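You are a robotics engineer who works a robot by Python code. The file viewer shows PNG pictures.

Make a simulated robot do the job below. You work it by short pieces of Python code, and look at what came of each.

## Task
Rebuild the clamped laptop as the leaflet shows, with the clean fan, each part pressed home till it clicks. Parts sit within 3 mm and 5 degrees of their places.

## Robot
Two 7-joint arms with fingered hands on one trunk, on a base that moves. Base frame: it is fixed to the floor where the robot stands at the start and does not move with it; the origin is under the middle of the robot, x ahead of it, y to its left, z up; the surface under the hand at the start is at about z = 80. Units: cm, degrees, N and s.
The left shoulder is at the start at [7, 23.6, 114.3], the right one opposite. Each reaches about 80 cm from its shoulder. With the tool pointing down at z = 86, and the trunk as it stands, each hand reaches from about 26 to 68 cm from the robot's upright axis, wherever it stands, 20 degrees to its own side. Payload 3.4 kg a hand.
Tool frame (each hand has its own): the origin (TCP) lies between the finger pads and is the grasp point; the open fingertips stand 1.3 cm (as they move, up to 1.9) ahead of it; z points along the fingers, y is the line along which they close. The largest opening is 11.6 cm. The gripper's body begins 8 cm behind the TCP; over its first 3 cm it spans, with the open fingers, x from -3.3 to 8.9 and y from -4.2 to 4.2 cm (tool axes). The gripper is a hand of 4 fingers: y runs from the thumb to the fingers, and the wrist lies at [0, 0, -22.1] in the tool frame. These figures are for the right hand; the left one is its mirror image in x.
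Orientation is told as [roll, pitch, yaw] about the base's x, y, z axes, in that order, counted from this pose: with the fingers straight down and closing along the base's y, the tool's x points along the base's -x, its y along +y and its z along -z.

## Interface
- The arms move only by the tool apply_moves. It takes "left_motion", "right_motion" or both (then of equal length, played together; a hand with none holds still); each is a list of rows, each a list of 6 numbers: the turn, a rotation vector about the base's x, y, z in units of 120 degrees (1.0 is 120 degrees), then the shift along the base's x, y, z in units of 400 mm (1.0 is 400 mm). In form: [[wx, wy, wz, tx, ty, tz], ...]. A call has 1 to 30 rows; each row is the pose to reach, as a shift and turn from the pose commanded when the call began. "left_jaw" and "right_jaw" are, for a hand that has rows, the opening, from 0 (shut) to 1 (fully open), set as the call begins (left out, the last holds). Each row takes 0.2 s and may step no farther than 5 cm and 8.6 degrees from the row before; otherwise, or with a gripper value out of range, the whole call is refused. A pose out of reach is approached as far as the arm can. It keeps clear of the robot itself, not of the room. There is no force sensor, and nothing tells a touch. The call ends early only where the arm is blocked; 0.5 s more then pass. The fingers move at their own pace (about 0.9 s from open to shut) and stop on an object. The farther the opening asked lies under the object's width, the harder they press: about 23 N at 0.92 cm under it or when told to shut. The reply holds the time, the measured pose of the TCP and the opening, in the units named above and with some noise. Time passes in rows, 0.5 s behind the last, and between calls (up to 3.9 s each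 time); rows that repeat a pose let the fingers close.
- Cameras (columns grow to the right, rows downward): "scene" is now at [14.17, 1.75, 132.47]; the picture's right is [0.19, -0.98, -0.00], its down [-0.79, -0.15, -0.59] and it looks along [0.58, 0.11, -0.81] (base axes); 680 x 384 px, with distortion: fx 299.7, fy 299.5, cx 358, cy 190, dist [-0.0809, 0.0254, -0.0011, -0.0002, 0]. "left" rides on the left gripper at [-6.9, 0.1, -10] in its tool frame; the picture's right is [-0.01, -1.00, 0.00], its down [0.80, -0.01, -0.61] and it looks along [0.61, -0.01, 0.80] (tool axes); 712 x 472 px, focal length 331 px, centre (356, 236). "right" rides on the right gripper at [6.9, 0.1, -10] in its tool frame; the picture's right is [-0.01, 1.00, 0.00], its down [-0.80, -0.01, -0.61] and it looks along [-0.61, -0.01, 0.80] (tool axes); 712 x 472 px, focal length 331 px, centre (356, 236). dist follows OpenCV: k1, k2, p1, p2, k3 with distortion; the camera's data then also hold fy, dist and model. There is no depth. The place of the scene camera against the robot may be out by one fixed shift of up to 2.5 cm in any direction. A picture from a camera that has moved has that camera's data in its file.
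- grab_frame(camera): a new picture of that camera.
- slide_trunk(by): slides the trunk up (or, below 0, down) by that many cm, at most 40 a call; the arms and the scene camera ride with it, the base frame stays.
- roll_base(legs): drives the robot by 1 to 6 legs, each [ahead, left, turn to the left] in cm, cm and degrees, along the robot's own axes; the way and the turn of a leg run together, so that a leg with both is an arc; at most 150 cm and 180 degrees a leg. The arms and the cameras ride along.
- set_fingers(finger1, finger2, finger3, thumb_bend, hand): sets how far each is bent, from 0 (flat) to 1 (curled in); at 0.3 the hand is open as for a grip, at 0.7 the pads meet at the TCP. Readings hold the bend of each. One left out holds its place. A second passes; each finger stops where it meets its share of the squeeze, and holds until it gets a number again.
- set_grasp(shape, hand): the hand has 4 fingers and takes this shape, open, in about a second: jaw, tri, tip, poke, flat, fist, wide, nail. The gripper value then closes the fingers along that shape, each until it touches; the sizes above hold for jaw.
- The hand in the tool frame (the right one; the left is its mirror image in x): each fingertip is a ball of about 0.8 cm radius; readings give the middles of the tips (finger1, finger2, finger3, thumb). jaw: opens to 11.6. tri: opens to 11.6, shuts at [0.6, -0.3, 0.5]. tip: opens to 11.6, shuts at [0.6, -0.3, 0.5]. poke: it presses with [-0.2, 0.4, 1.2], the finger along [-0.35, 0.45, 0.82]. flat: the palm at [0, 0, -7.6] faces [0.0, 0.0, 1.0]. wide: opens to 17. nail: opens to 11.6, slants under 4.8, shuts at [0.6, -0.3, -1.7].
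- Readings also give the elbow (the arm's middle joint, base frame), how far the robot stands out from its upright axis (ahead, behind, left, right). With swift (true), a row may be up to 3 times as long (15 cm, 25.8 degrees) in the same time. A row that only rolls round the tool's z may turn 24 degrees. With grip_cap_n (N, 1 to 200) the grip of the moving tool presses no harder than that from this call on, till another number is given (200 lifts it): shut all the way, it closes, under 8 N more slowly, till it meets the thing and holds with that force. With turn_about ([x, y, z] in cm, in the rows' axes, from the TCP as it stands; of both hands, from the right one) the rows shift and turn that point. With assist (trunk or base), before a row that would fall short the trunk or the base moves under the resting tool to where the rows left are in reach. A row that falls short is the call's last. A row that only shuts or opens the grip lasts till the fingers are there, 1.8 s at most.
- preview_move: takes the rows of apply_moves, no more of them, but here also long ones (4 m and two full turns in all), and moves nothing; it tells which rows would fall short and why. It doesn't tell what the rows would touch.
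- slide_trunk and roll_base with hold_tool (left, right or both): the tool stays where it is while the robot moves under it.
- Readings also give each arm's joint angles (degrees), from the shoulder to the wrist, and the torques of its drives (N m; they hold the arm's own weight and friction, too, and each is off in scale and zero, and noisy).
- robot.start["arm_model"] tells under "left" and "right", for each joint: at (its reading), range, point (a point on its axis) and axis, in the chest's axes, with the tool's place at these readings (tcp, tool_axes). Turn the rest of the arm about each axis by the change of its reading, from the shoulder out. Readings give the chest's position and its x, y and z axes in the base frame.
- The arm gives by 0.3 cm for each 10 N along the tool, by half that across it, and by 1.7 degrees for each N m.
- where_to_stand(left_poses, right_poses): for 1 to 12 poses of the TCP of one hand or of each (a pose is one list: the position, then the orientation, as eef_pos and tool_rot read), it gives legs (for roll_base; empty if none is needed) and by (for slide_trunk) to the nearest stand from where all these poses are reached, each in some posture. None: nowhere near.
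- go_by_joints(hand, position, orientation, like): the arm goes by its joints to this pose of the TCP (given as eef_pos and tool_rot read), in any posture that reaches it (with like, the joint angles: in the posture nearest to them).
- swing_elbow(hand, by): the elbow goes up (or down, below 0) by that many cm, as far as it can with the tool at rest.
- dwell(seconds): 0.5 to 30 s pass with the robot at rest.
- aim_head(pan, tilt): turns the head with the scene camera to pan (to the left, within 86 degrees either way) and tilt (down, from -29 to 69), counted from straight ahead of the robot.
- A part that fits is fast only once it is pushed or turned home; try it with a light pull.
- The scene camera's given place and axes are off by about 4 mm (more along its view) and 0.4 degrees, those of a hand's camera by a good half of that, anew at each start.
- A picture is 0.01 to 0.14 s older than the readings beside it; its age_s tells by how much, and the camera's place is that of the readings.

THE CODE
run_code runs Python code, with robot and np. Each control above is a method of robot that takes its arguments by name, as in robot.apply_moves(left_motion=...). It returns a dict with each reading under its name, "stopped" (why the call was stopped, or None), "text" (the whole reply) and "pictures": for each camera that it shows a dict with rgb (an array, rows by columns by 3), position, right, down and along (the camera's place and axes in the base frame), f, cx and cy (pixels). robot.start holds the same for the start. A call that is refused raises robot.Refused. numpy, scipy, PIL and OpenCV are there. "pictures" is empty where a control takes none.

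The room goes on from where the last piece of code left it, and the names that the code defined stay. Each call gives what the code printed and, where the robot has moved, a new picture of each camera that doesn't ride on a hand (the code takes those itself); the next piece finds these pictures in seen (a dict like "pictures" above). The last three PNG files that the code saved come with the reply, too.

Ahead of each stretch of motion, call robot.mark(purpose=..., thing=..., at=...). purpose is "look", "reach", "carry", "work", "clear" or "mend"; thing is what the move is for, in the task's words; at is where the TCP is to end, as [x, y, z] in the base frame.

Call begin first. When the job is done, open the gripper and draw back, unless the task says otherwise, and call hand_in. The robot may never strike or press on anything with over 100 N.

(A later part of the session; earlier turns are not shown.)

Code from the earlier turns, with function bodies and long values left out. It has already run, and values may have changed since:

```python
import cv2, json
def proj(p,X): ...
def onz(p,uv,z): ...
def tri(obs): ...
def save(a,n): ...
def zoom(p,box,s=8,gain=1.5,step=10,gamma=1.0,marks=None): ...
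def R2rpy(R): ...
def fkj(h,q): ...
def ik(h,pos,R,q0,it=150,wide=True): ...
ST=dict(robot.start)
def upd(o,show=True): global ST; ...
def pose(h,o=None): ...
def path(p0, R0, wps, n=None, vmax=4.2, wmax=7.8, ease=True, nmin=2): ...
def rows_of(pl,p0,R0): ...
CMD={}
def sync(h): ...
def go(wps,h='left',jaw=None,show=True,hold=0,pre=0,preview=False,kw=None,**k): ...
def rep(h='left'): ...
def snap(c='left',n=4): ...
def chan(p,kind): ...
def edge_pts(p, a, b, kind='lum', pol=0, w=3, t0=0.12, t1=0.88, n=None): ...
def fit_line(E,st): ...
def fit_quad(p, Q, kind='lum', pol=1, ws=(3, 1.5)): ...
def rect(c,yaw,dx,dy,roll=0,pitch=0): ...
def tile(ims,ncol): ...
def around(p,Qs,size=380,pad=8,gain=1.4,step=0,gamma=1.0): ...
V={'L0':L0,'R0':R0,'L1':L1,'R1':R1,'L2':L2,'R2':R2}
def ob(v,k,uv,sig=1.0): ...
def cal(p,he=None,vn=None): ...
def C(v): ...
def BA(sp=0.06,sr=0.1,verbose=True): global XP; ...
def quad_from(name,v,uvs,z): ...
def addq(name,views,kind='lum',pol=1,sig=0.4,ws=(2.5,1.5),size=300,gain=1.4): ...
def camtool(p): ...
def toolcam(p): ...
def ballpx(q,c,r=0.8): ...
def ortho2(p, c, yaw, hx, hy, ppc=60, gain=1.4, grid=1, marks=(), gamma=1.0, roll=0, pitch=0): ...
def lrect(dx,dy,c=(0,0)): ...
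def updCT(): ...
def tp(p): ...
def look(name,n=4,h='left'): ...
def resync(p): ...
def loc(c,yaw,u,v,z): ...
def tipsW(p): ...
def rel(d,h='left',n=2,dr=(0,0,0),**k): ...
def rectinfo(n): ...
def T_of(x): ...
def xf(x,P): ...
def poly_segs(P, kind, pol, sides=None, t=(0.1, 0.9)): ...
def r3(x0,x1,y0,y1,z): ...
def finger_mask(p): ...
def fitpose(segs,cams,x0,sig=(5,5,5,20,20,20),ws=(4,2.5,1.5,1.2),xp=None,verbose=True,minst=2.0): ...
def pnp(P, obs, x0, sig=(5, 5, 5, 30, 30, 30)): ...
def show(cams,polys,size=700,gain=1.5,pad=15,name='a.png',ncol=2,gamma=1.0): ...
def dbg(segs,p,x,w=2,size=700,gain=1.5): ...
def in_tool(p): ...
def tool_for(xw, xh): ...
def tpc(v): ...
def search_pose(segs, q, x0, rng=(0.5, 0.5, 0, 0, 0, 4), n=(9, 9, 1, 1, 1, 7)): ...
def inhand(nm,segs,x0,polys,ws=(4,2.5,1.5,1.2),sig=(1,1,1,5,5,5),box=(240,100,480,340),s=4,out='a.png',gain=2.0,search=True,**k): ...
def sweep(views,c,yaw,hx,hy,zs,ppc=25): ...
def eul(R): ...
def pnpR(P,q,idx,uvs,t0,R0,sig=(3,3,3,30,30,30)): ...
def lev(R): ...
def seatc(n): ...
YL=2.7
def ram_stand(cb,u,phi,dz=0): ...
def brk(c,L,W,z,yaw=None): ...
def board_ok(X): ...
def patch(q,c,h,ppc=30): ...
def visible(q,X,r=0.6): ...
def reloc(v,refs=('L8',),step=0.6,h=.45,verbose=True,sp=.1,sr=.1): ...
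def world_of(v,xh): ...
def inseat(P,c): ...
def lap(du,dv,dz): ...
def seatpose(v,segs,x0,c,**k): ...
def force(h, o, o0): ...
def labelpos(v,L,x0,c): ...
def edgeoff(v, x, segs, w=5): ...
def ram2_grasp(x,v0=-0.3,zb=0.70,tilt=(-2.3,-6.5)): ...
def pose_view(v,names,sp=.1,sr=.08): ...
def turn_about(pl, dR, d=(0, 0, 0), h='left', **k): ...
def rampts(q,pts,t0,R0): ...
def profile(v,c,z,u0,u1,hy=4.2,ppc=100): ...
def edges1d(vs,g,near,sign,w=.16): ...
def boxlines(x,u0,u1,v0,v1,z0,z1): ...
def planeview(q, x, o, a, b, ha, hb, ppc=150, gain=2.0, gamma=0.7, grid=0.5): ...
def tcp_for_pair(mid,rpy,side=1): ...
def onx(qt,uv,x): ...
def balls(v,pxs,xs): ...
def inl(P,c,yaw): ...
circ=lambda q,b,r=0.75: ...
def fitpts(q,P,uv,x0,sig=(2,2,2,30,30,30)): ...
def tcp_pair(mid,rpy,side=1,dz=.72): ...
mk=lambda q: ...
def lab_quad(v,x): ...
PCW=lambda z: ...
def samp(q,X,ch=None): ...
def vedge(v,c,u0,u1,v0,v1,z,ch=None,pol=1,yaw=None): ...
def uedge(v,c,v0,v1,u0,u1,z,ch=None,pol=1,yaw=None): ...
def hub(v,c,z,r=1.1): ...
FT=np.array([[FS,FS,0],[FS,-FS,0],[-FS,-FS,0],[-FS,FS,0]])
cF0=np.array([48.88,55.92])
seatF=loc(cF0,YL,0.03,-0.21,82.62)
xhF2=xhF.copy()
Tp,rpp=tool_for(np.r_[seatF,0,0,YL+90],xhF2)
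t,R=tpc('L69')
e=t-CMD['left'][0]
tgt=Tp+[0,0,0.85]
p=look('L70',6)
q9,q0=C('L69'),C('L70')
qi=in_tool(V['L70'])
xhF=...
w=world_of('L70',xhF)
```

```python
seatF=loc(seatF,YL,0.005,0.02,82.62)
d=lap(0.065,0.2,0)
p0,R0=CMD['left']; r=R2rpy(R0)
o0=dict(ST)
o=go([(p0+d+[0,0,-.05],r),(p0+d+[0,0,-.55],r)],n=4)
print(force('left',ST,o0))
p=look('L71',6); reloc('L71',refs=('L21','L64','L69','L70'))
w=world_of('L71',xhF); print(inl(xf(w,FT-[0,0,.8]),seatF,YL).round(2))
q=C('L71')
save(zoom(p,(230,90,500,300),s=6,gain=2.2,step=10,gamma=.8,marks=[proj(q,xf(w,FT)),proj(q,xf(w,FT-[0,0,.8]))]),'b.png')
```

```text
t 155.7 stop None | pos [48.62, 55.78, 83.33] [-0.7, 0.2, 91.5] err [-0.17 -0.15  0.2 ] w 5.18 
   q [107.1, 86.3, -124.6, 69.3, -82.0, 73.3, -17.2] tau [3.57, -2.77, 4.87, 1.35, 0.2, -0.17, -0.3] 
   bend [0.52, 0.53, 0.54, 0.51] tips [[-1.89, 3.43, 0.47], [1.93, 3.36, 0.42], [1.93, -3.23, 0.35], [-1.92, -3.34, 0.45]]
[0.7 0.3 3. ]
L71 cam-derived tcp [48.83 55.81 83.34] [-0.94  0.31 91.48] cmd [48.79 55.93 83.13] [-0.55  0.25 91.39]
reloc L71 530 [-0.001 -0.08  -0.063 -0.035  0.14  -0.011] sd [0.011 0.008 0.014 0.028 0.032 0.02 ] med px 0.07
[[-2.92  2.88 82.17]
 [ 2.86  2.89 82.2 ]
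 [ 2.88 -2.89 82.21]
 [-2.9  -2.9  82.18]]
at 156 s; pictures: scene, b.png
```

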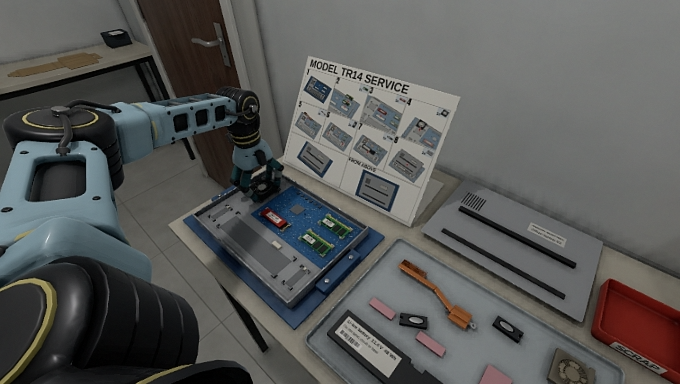

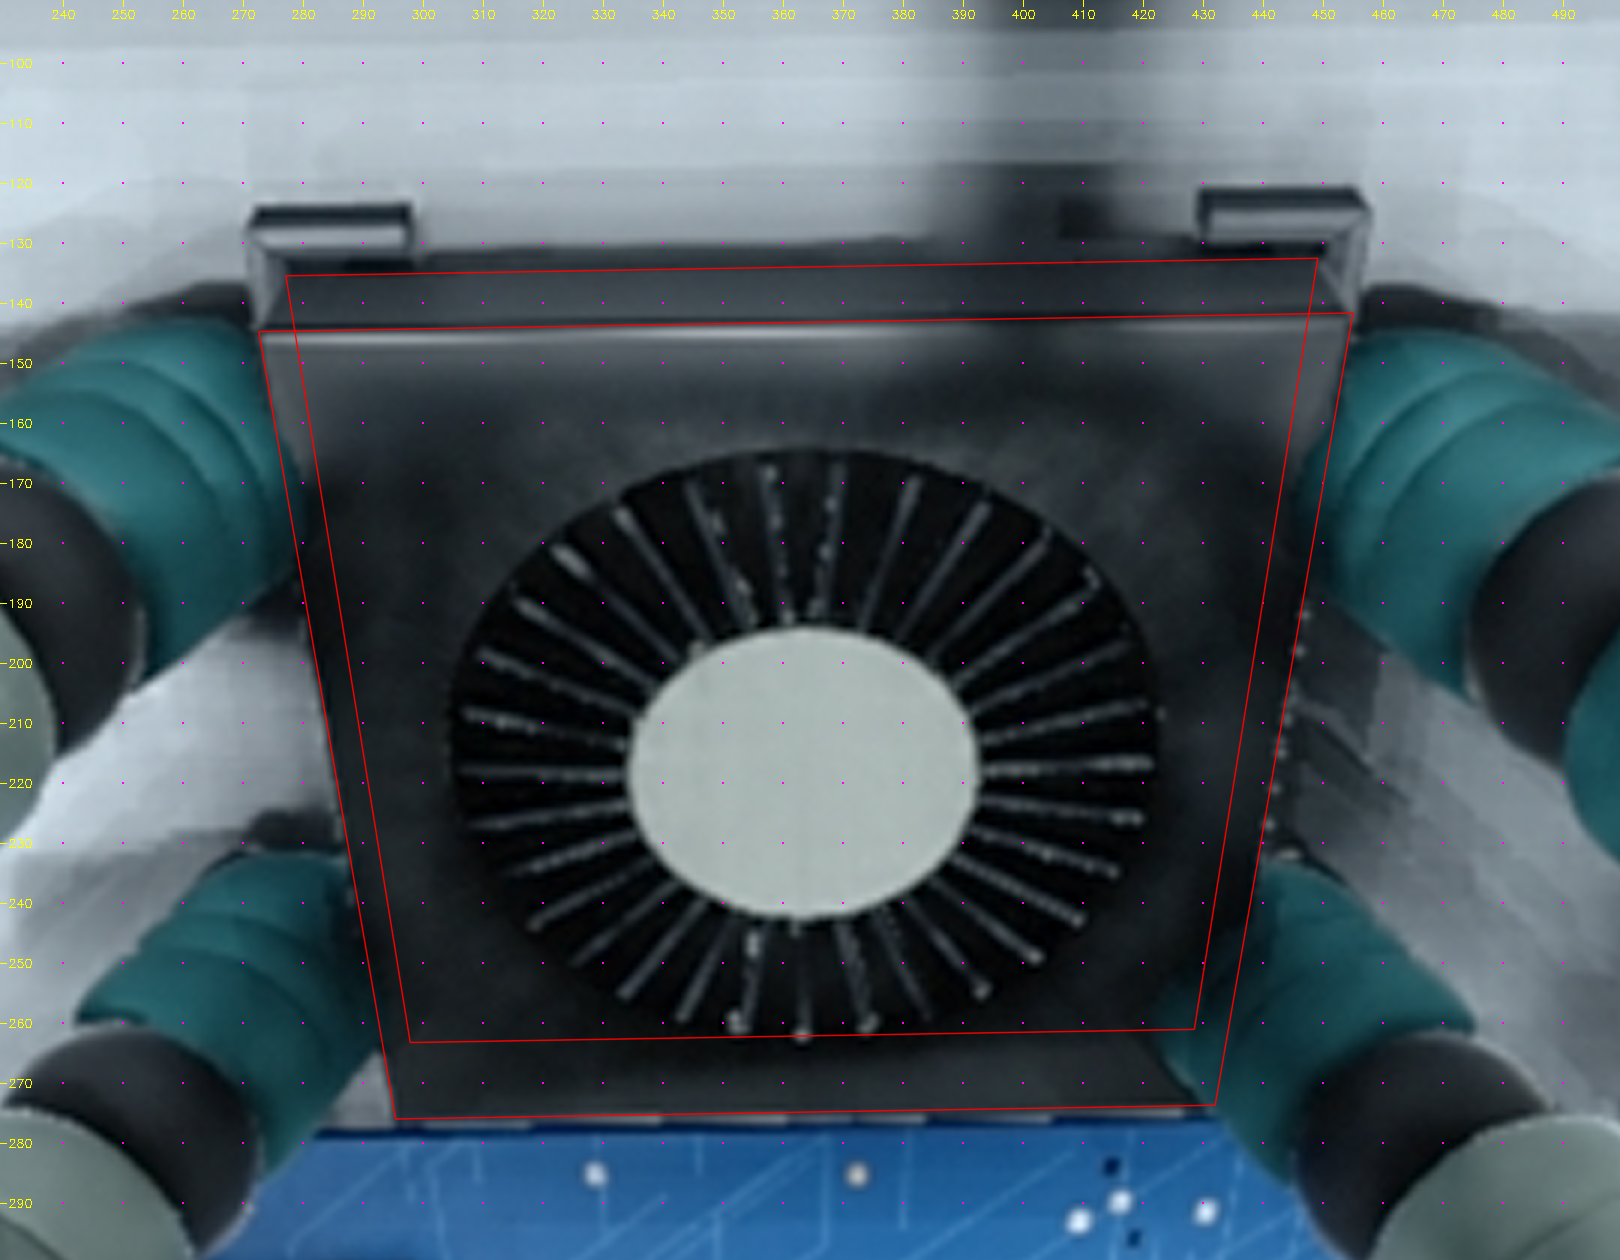

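```python
p0,R0=CMD['left']; r=R2rpy(R0)
robot.mark(purpose='clear',thing='clean fan',at=[float(v) for v in p0+[0,0,1.6]])
o=go([(p0+[0,0,-.05],r)],n=1,hold=1,jaw=6.05/11.6)
r2=np.array([0,0,92.7])
o=go([(p0+[0,0,0.9],r),(p0+[.09,-.02,1.6],r2)],n=3)
p=look('L72',6); reloc('L72',refs=('L21','L64','L69','L70'))
q=C('L72'); wF=np.r_[seatF,0,0,YL+90]
save(zoom(p,(230,80,500,290),s=6,gain=2.2,step=10,gamma=.8,marks=[proj(q,xf(wF,FT)),proj(q,xf(wF,FT-[0,0,.8]))]),'b.png')
```

```text
t 157.1 stop None | pos [48.58, 55.71, 83.27] [-0.7, 0.2, 91.4] err [-0.21 -0.22  0.19] w 5.89 
   q [107.0, 86.3, -124.7, 69.3, -82.0, 73.2, -17.2] tau [4.05, -3.6, 5.56, 1.03, 0.28, -0.44, -0.25] 
   bend [0.49, 0.5, 0.51, 0.49] tips [[-1.9, 3.79, 0.49], [1.88, 3.66, 0.45], [1.92, -3.49, 0.52], [-1.73, -3.88, 0.4]]
t 158.2 stop None | pos [48.79, 55.71, 84.69] [0.1, 0.2, 92.3] err [-0.09 -0.2  -0.04] w 6.04 
   q [108.3, 86.2, -123.1, 69.2, -83.3, 76.7, -15.9] tau [4.89, -3.72, 6.26, 0.64, 0.14, -0.12, -0.17] 
   bend [0.49, 0.49, 0.49, 0.49] tips [[-1.96, 3.95, 0.54], [1.95, 3.81, 0.55], [1.89, -3.9, 0.41], [-1.73, -3.88, 0.4]]
L72 cam-derived tcp [48.91 55.77 84.68] [ 0.14  0.15 92.4 ] cmd [48.88 55.91 84.73] [ 0.   0.  92.7]
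reloc L72 592 [ 0.02  -0.012 -0.029 -0.085 -0.031 -0.003] sd [0.011 0.008 0.015 0.028 0.032 0.019] med px 0.08
at 158 s; pictures: scene, b.png
```

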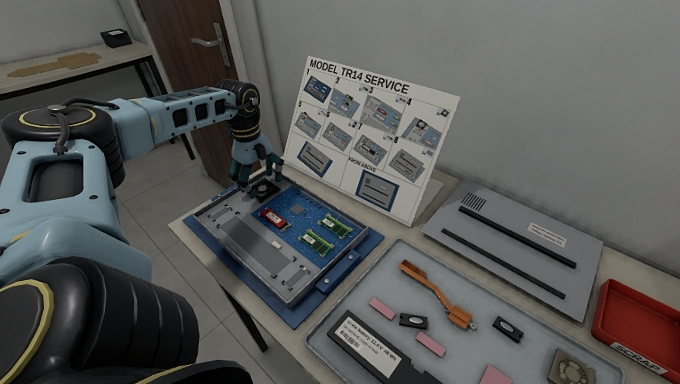

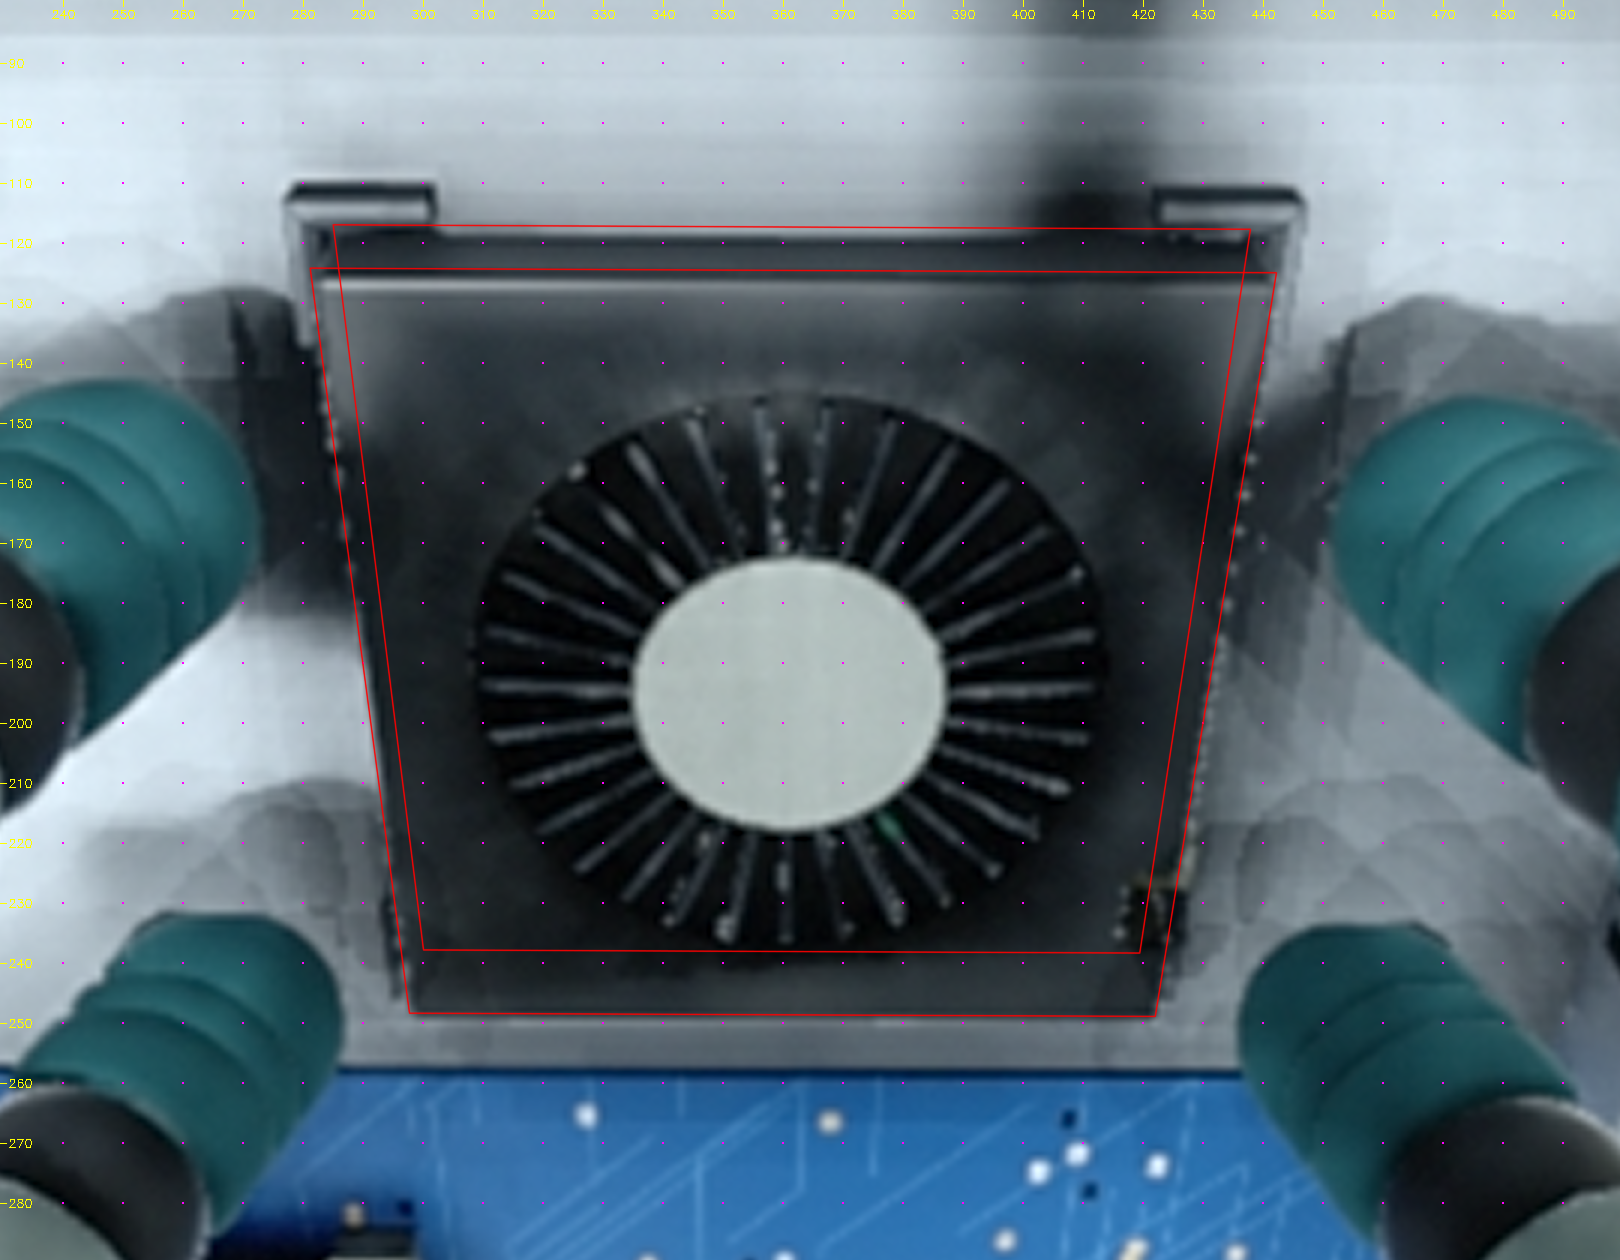

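```python
fsegs=poly_segs(FT,'lum',-1,sides=[2])
p0,R0=CMD['left']; r=R2rpy(R0)
robot.mark(purpose='work',thing='clean fan',at=[float(p0[0]),float(p0[1]),83.15])
o0=dict(ST)
o=go([(np.r_[p0[:2],84.25],r),(np.r_[p0[:2],83.1],r)],n=6,pre=1,hold=1,jaw=2.7/11.6,kw=dict(grip_cap_n=20))
print(force('left',ST,o0))
p=look('L73',4); reloc('L73',refs=('L21','L64','L69','L70','L72'))
print(tpc('L73')[0]); q=C('L73')
save(zoom(p,(230,80,500,290),s=6,gain=2.2,step=10,gamma=.8,marks=[proj(q,xf(wF,FT))]),'b.png')
```

```text
t 160.7 stop None | pos [48.76, 55.85, 84.05] [-0.2, -0.2, 92.3] err [-0.12 -0.06  0.95] w 2.71 
   q [106.6, 85.3, -123.5, 68.2, -82.3, 74.6, -16.3] tau [-1.32, -1.44, -0.26, 3.23, 0.93, 0.13, -0.21] 
   bend [0.61, 0.61, 0.61, 0.61] tips [[-1.84, 2.17, 0.37], [1.93, 2.2, 0.39], [1.84, -2.12, 0.43], [-1.93, -2.0, 0.53]]
[ 0.3  3.8 21.9]
L73 cam-derived tcp [48.88 55.7  84.02] [-0.15 -0.24 92.32] cmd [48.88 55.91 83.1 ] [ 0.   0.  92.7]
reloc L73 799 [ 0.056  0.036 -0.027 -0.113 -0.047  0.018] sd [0.009 0.006 0.013 0.024 0.027 0.016] med px 0.07
[48.94663591 55.71411876 84.00762011]
at 161 s; pictures: scene, b.png
```

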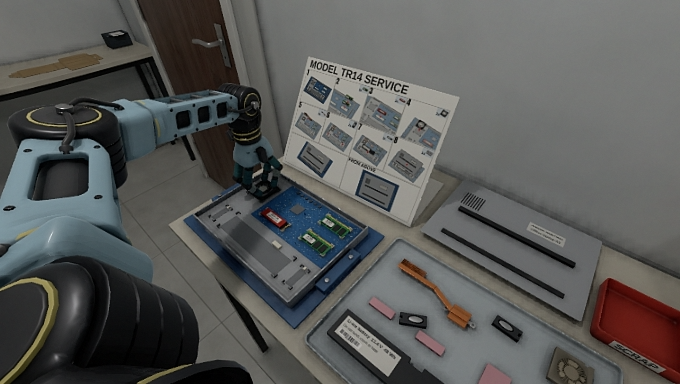

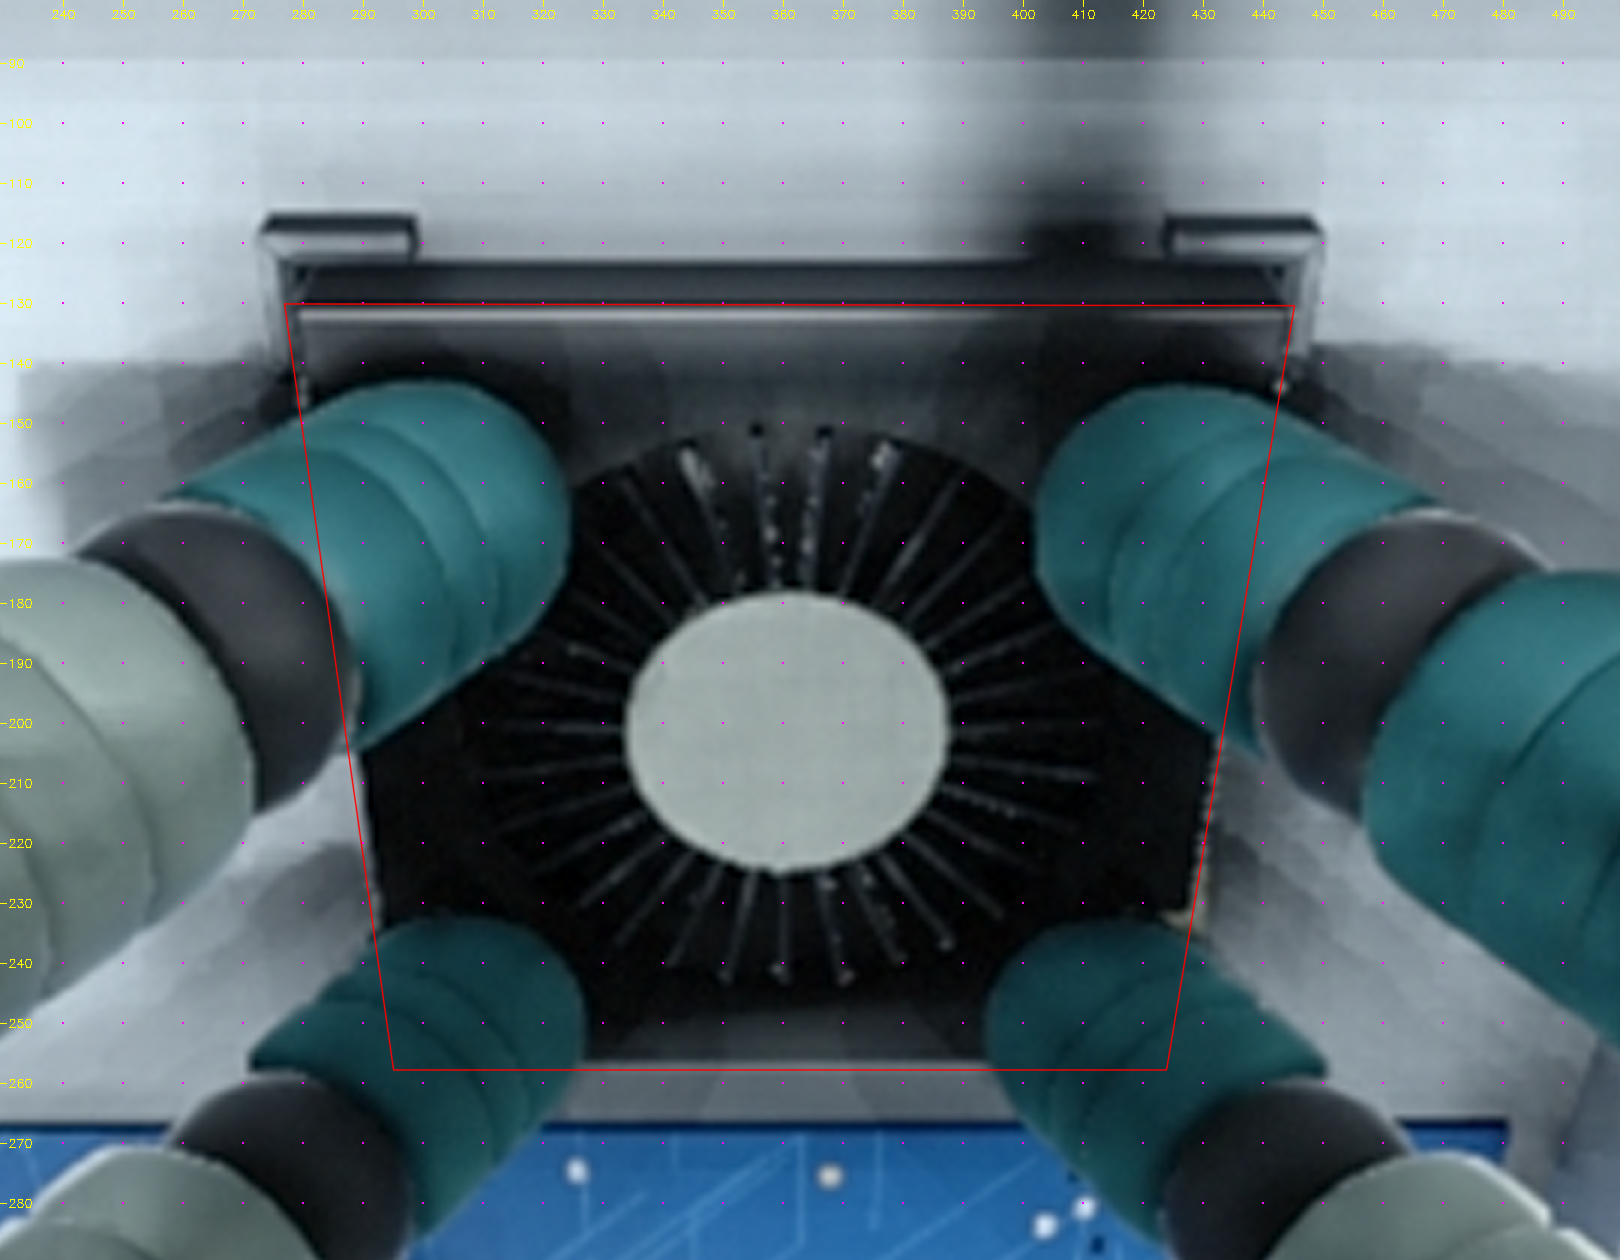

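```python
p0,R0=CMD['left']; r=R2rpy(R0)
robot.mark(purpose='clear',thing='clean fan',at=[float(p0[0]),float(p0[1])-1,86.5])
o=go([(np.r_[p0[:2],84.9],r),(np.r_[p0[:2]+[.2,-1.0],86.5],r)],n=4)
p=look('L74',6); reloc('L74',refs=('L21','L64','L69','L70','L72'))
for v in ('L72','L73','L74'):
    cam=inl(C(v)['position'],seatF,YL)[0]
    e=[vedge(v,seatF,-.6,.6,-3.2,-2.6,82.6,None,-1),vedge(v,seatF,-.2,.2,-1.4,-.8,82.65,None,1),vedge(v,seatF,-.2,.2,.8,1.4,82.65,None,-1),vedge(v,seatF,-1.,0.5,2.65,2.98,82.6,None,-1)]
    w=[uedge(v,seatF,-.4,.2,-3.1,-2.6,82.6,None,-1),uedge(v,seatF,-.4,.2,2.6,3.1,82.6,None,1)]
    print(v,np.round(e,3),'len',round(e[3]-e[0],3),np.round(w,3),'w',round(w[1]-w[0],3),cam.round(2))
ims=[ortho2(C(v),(53.5,9.5,81.3),YL,4.5,11,ppc=65,gain=1.3,grid=1) for v in ('L0','L1')]
save(tile(ims,1),'a.png')
ims=[ortho2(C(v),(51.5,47,82.1),YL,5.5,8,ppc=45,gain=1.3,grid=1) for v in ('L59','L64','L70','L74')]
save(tile(ims,2),'b.png')
```

```text
t 161.8 stop None | pos [48.94, 54.77, 86.44] [0.2, 0.1, 92.5] err [-0.14 -0.14 -0.06] w 2.65 
   q [109.5, 87.8, -120.0, 72.7, -86.1, 80.3, -13.3] tau [5.08, -3.83, 6.49, 1.49, 0.21, -0.12, -0.22] 
   bend [0.61, 0.61, 0.61, 0.61] tips [[-1.89, 2.23, 0.42], [1.84, 2.19, 0.53], [1.93, -2.18, 0.52], [-1.94, -2.2, 0.49]]
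L74 cam-derived tcp [49.08 54.68 86.52] [ 0.09  0.13 92.36] cmd [49.08 54.91 86.5 ] [ 0.   0.  92.7]
reloc L74 823 [ 0.004  0.068 -0.101  0.043  0.052  0.035] sd [0.011 0.007 0.015 0.027 0.031 0.016] med px 0.07
L72 [-2.949 -1.129  0.998  2.816] len 5.765 [-2.876  2.893] w 5.769 [-0.2   6.95 94.49]
L73 [-2.828 -1.036  1.069  2.856] len 5.684 [-2.835  2.861] w 5.696 [-0.23  6.86 93.88]
L74 [-2.853 -1.042  1.058  2.85 ] len 5.703 [-2.62   2.922] w 5.542 [-0.09  5.93 96.27]
at 162 s; pictures: scene, a.png, b.png
```

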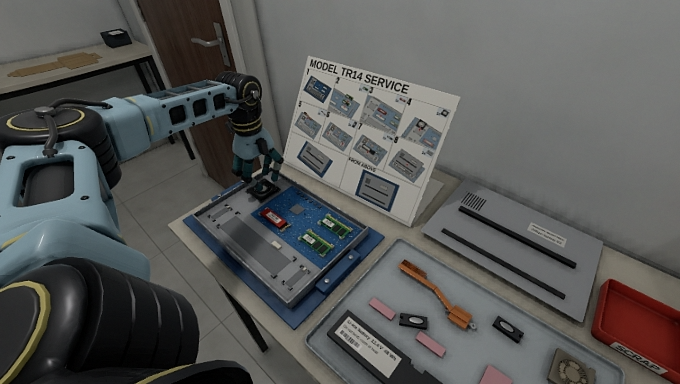

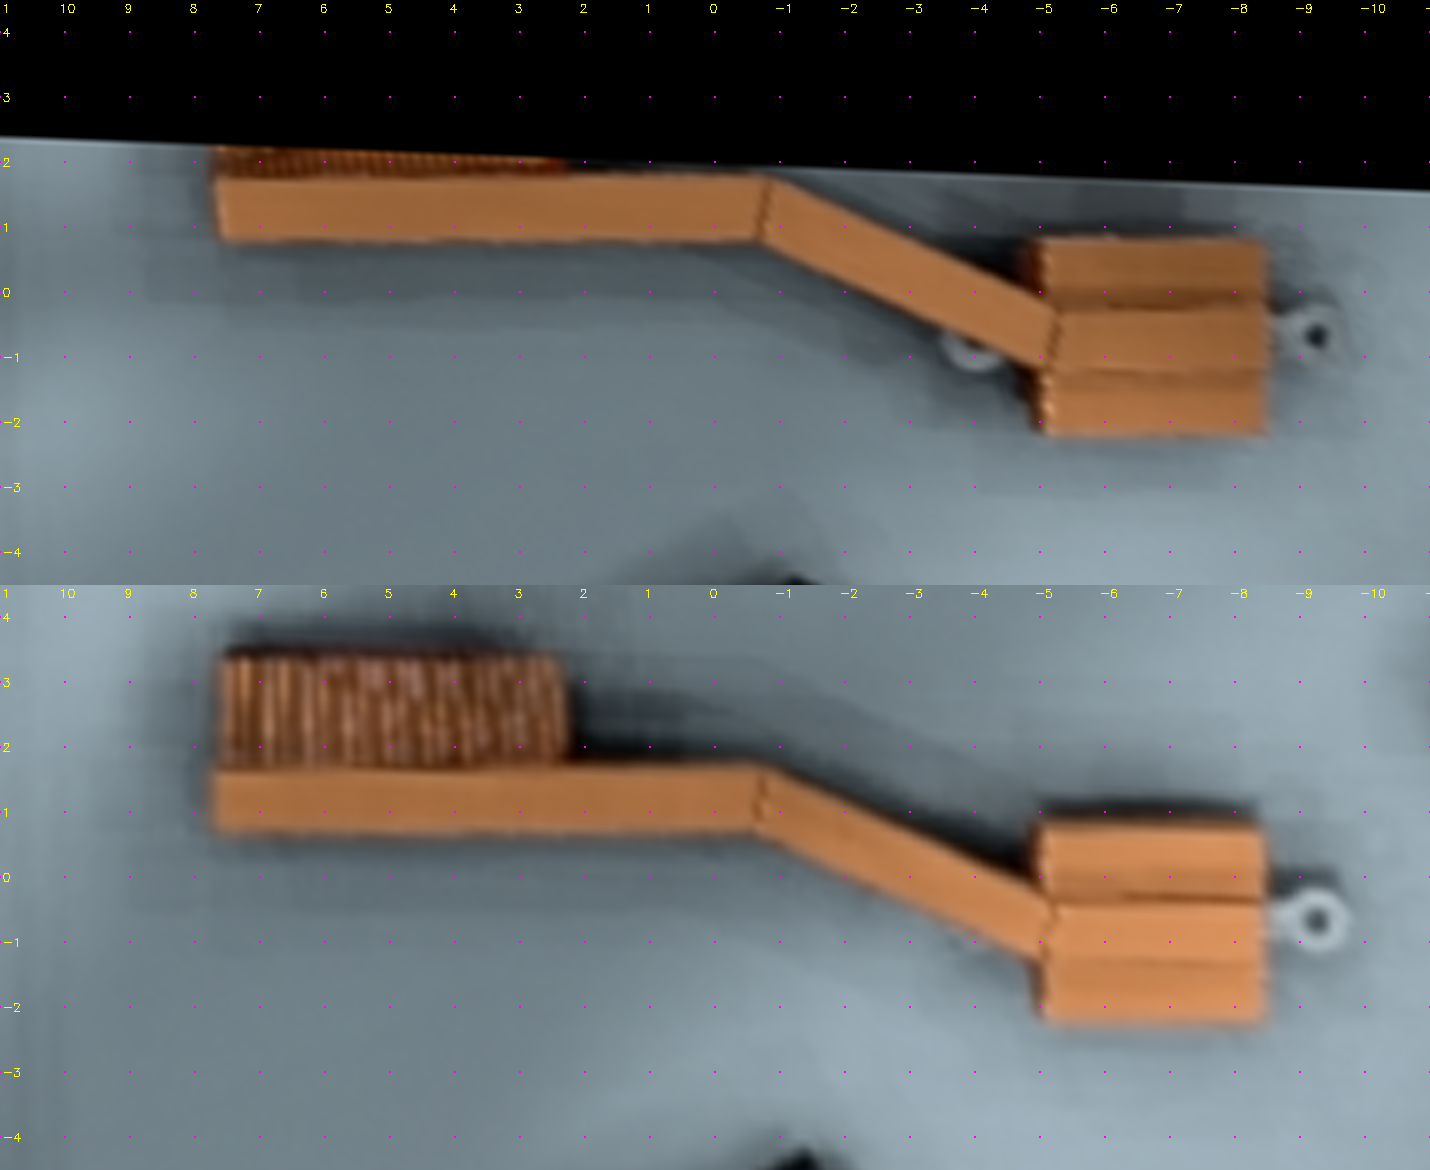

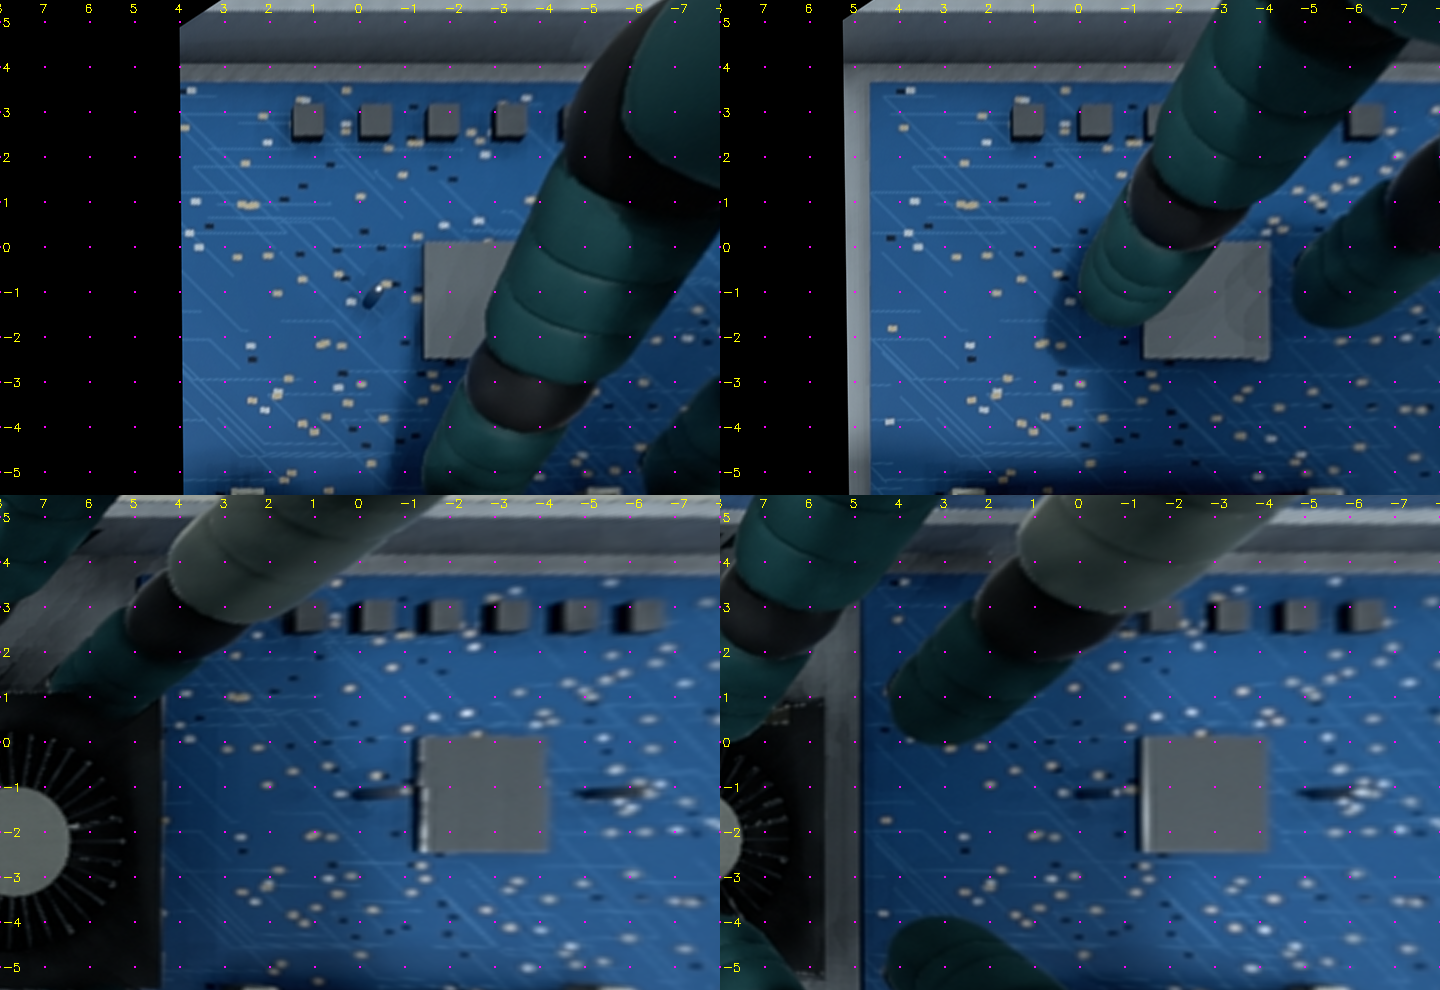

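```python
cH=np.array([51.5,47.])
pin0=[loc(cH,YL,-1.17,-.2,82.3),loc(cH,YL,-1.17,-5.35,82.3)]
ims=[]; 
for k in (0,1):
    for v in ('L59','L60','L62','L70','L74','L69','L8','L21','L28'):
        q=C(v); uv=proj(q,pin0[k]); H_,W_=q['rgb'].shape[:2]
        if 20<uv[0]<W_-20 and 20<uv[1]<H_-20 and (pin0[k]-q['position'])@q['along']>0 and not finger_mask(q)[int(uv[1]),int(uv[0])]:
            c=uv.round().astype(int); im=zoom(q,(c[0]-16,c[1]-16,c[0]+16,c[1]+16),s=10,gain=2.0,step=5,gamma=.85).copy(); cv2.putText(im,f'{v} p{k}',(5,310),0,.7,(255,255,255),2); ims.append(im)
save(tile(ims,5),'a.png')
ims=[]
for v in ('L9','L14','L19','L20','L44','L47','L50','L65','L66','L68'):
    q=C(v); uv=proj(q,np.array([[53.2,2.7,81.3],[55,9,81.5],[55.5,15,81.5]])); print(v,q['position'].round(0),uv.round().tolist())
save(tile([zoom(V['L9'],(330,20,712,260),s=3,gain=1.4,step=20),zoom(V['L20'],(330,20,712,260),s=3,gain=1.4,step=20)],1),'b.png')
```

```text
L9 [53.  6. 95.] [[444.0, 37.0], [259.0, -40.0], [59.0, -74.0]]
L14 [54.  6. 94.] [[455.0, 72.0], [268.0, -11.0], [67.0, -50.0]]
L19 [57.  6. 92.] [[464.0, 90.0], [250.0, 1.0], [5.0, -48.0]]
L20 [57.  6. 95.] [[449.0, 63.0], [271.0, -14.0], [73.0, -55.0]]
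L44 [ 39. -20.  91.] [[51.0, 241.0], [68.0, 277.0], [96.0, 299.0]]
L47 [ 39. -18.  90.] [[30.0, 242.0], [53.0, 279.0], [84.0, 302.0]]
L50 [ 39. -17.  90.] [[-3.0, 280.0], [17.0, 326.0], [49.0, 354.0]]
L65 [41. -8. 95.] [[526.0, 268.0], [621.0, 296.0], [712.0, 305.0]]
L66 [41. -7. 92.] [[542.0, 307.0], [648.0, 336.0], [750.0, 345.0]]
L68 [41. -7. 95.] [[524.0, 266.0], [624.0, 292.0], [720.0, 299.0]]
at 162 s; pictures: a.png, b.png
```

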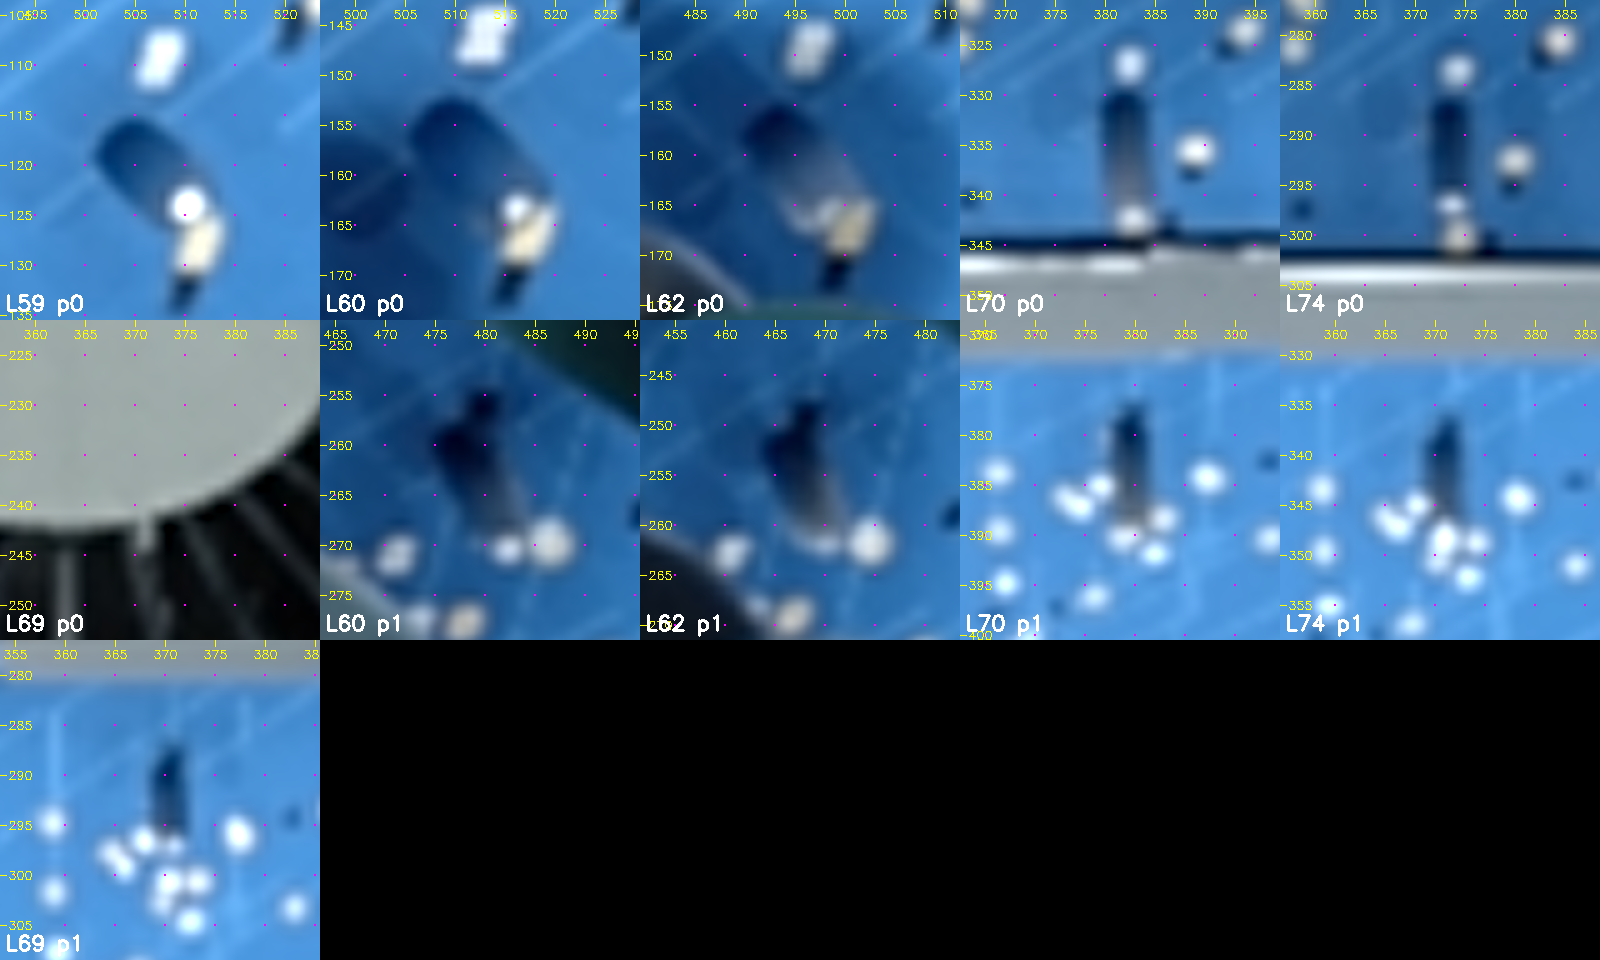

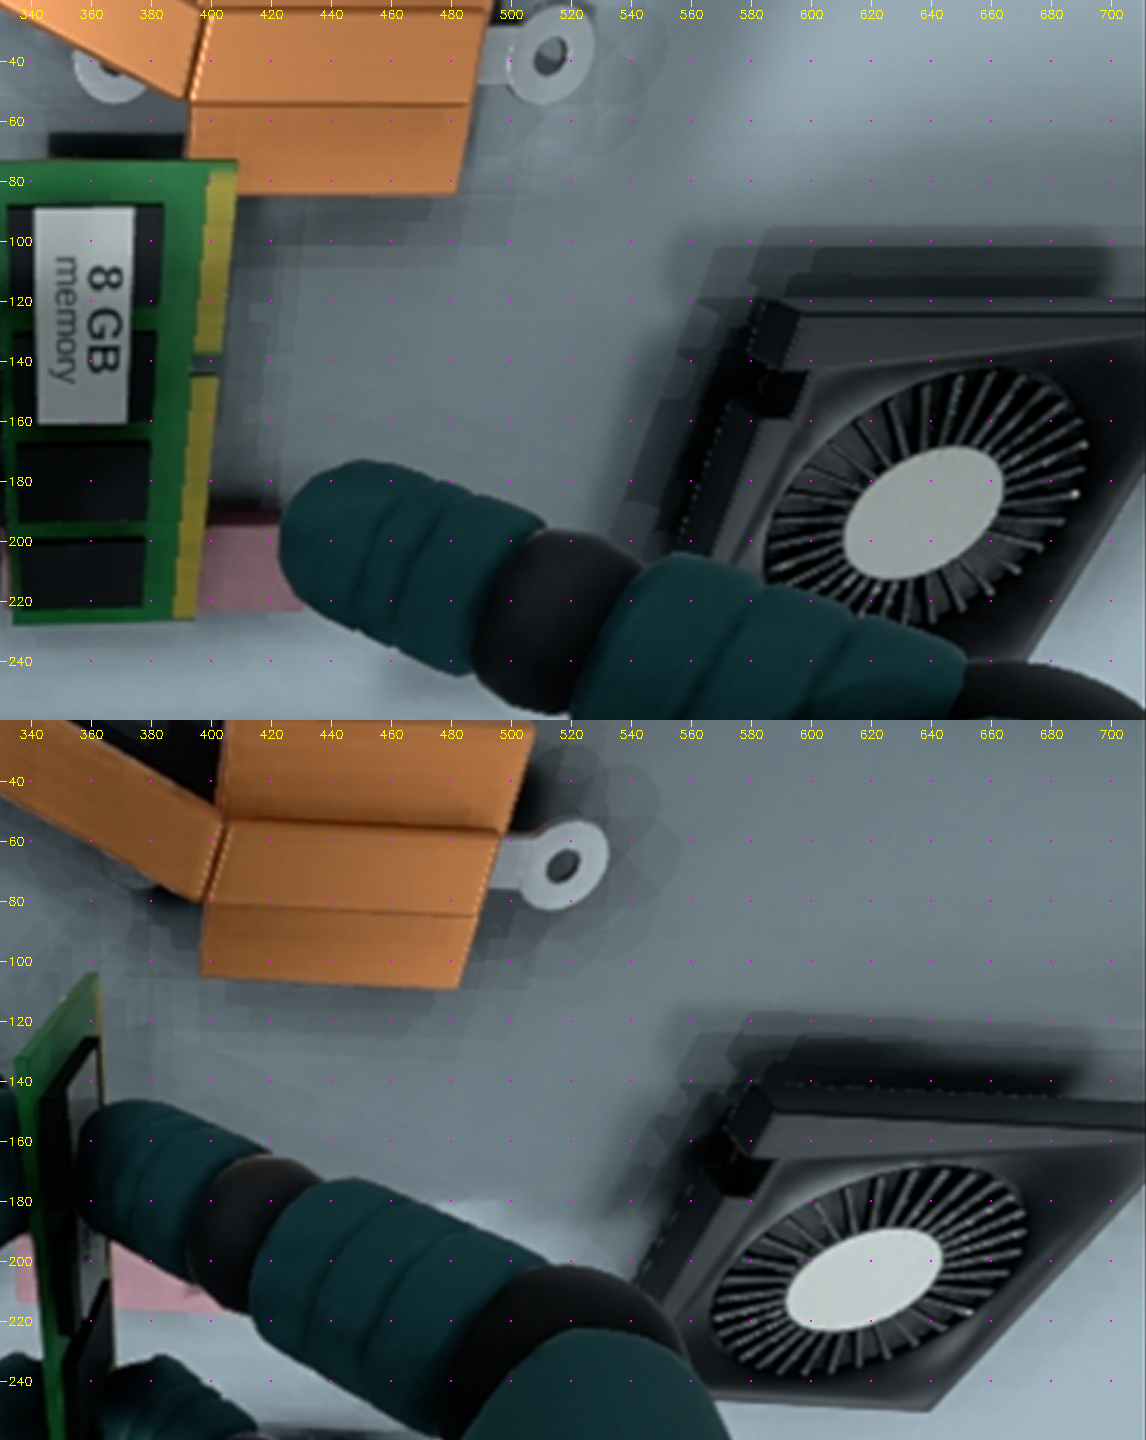

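```python
for nm,v,uv in [('p0','L59',(504.3,118.7)),('p0','L60',(506.2,156.2)),('p0','L62',(492.8,158.7)),('p0','L70',(382.3,330.7)),('p0','L74',(373.5,287.8)),('p1','L60',(478,260.7)),('p1','L62',(466.7,253)),('p1','L70',(379.3,379.3)),('p1','L74',(370.8,339.5)),('p1','L69',(370.3,289.7))]:
    print(nm,v,inl(onz(C(v),uv,81.88),cH,YL).round(2))
for nm,ob_ in [('tip0',[('L59',(510.3,124)),('L60',(516.2,163.5)),('L70',(382.7,342.7)),('L74',(373.6,297))]),('tip1',[('L60',(482.2,270.5)),('L62',(469.5,261.7)),('L70',(379,390)),('L69',(370.8,297))])]:
    X,res=tri([(C(v),np.array(uv)) for v,uv in ob_]); print(nm,inl(X,cH,YL).round(2),np.round(res,1).tolist())
save(tile([zoom(V['L68'],(420,200,712,340),s=5,gain=1.6,step=20),zoom(V['L65'],(420,200,712,340),s=5,gain=1.6,step=20)],1),'a.png')
save(tile([zoom(V[v],b,s=6,gain=1.8,step=20) for v,b in [('L44',(0,205,130,320)),('L45',(0,215,130,330)),('L66',(490,250,620,365)),('L67',(490,250,620,365))]],2),'b.png')
```

```text
p0 L59 [[-1.14 -0.26 81.88]]
p0 L60 [[-1.25 -0.27 81.88]]
p0 L62 [[-1.15 -0.28 81.88]]
p0 L70 [[-1.12 -0.21 81.88]]
p0 L74 [[-1.13 -0.23 81.88]]
p1 L60 [[-1.11 -5.51 81.88]]
p1 L62 [[-1.11 -5.49 81.88]]
p1 L70 [[-1.13 -5.44 81.88]]
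p1 L74 [[-1.14 -5.51 81.88]]
p1 L69 [[-1.14 -5.42 81.88]]
tip0 [[-1.16 -0.24 82.63]] [[0.1, -0.1], [0.4, 0.4], [-0.2, -0.3], [-0.1, 0.0]]
tip1 [[-1.16 -5.45 82.6 ]] [[-0.3, -0.2], [0.3, -0.0], [0.6, -0.0], [-0.5, 0.2]]
at 162 s; pictures: a.png, b.png
```

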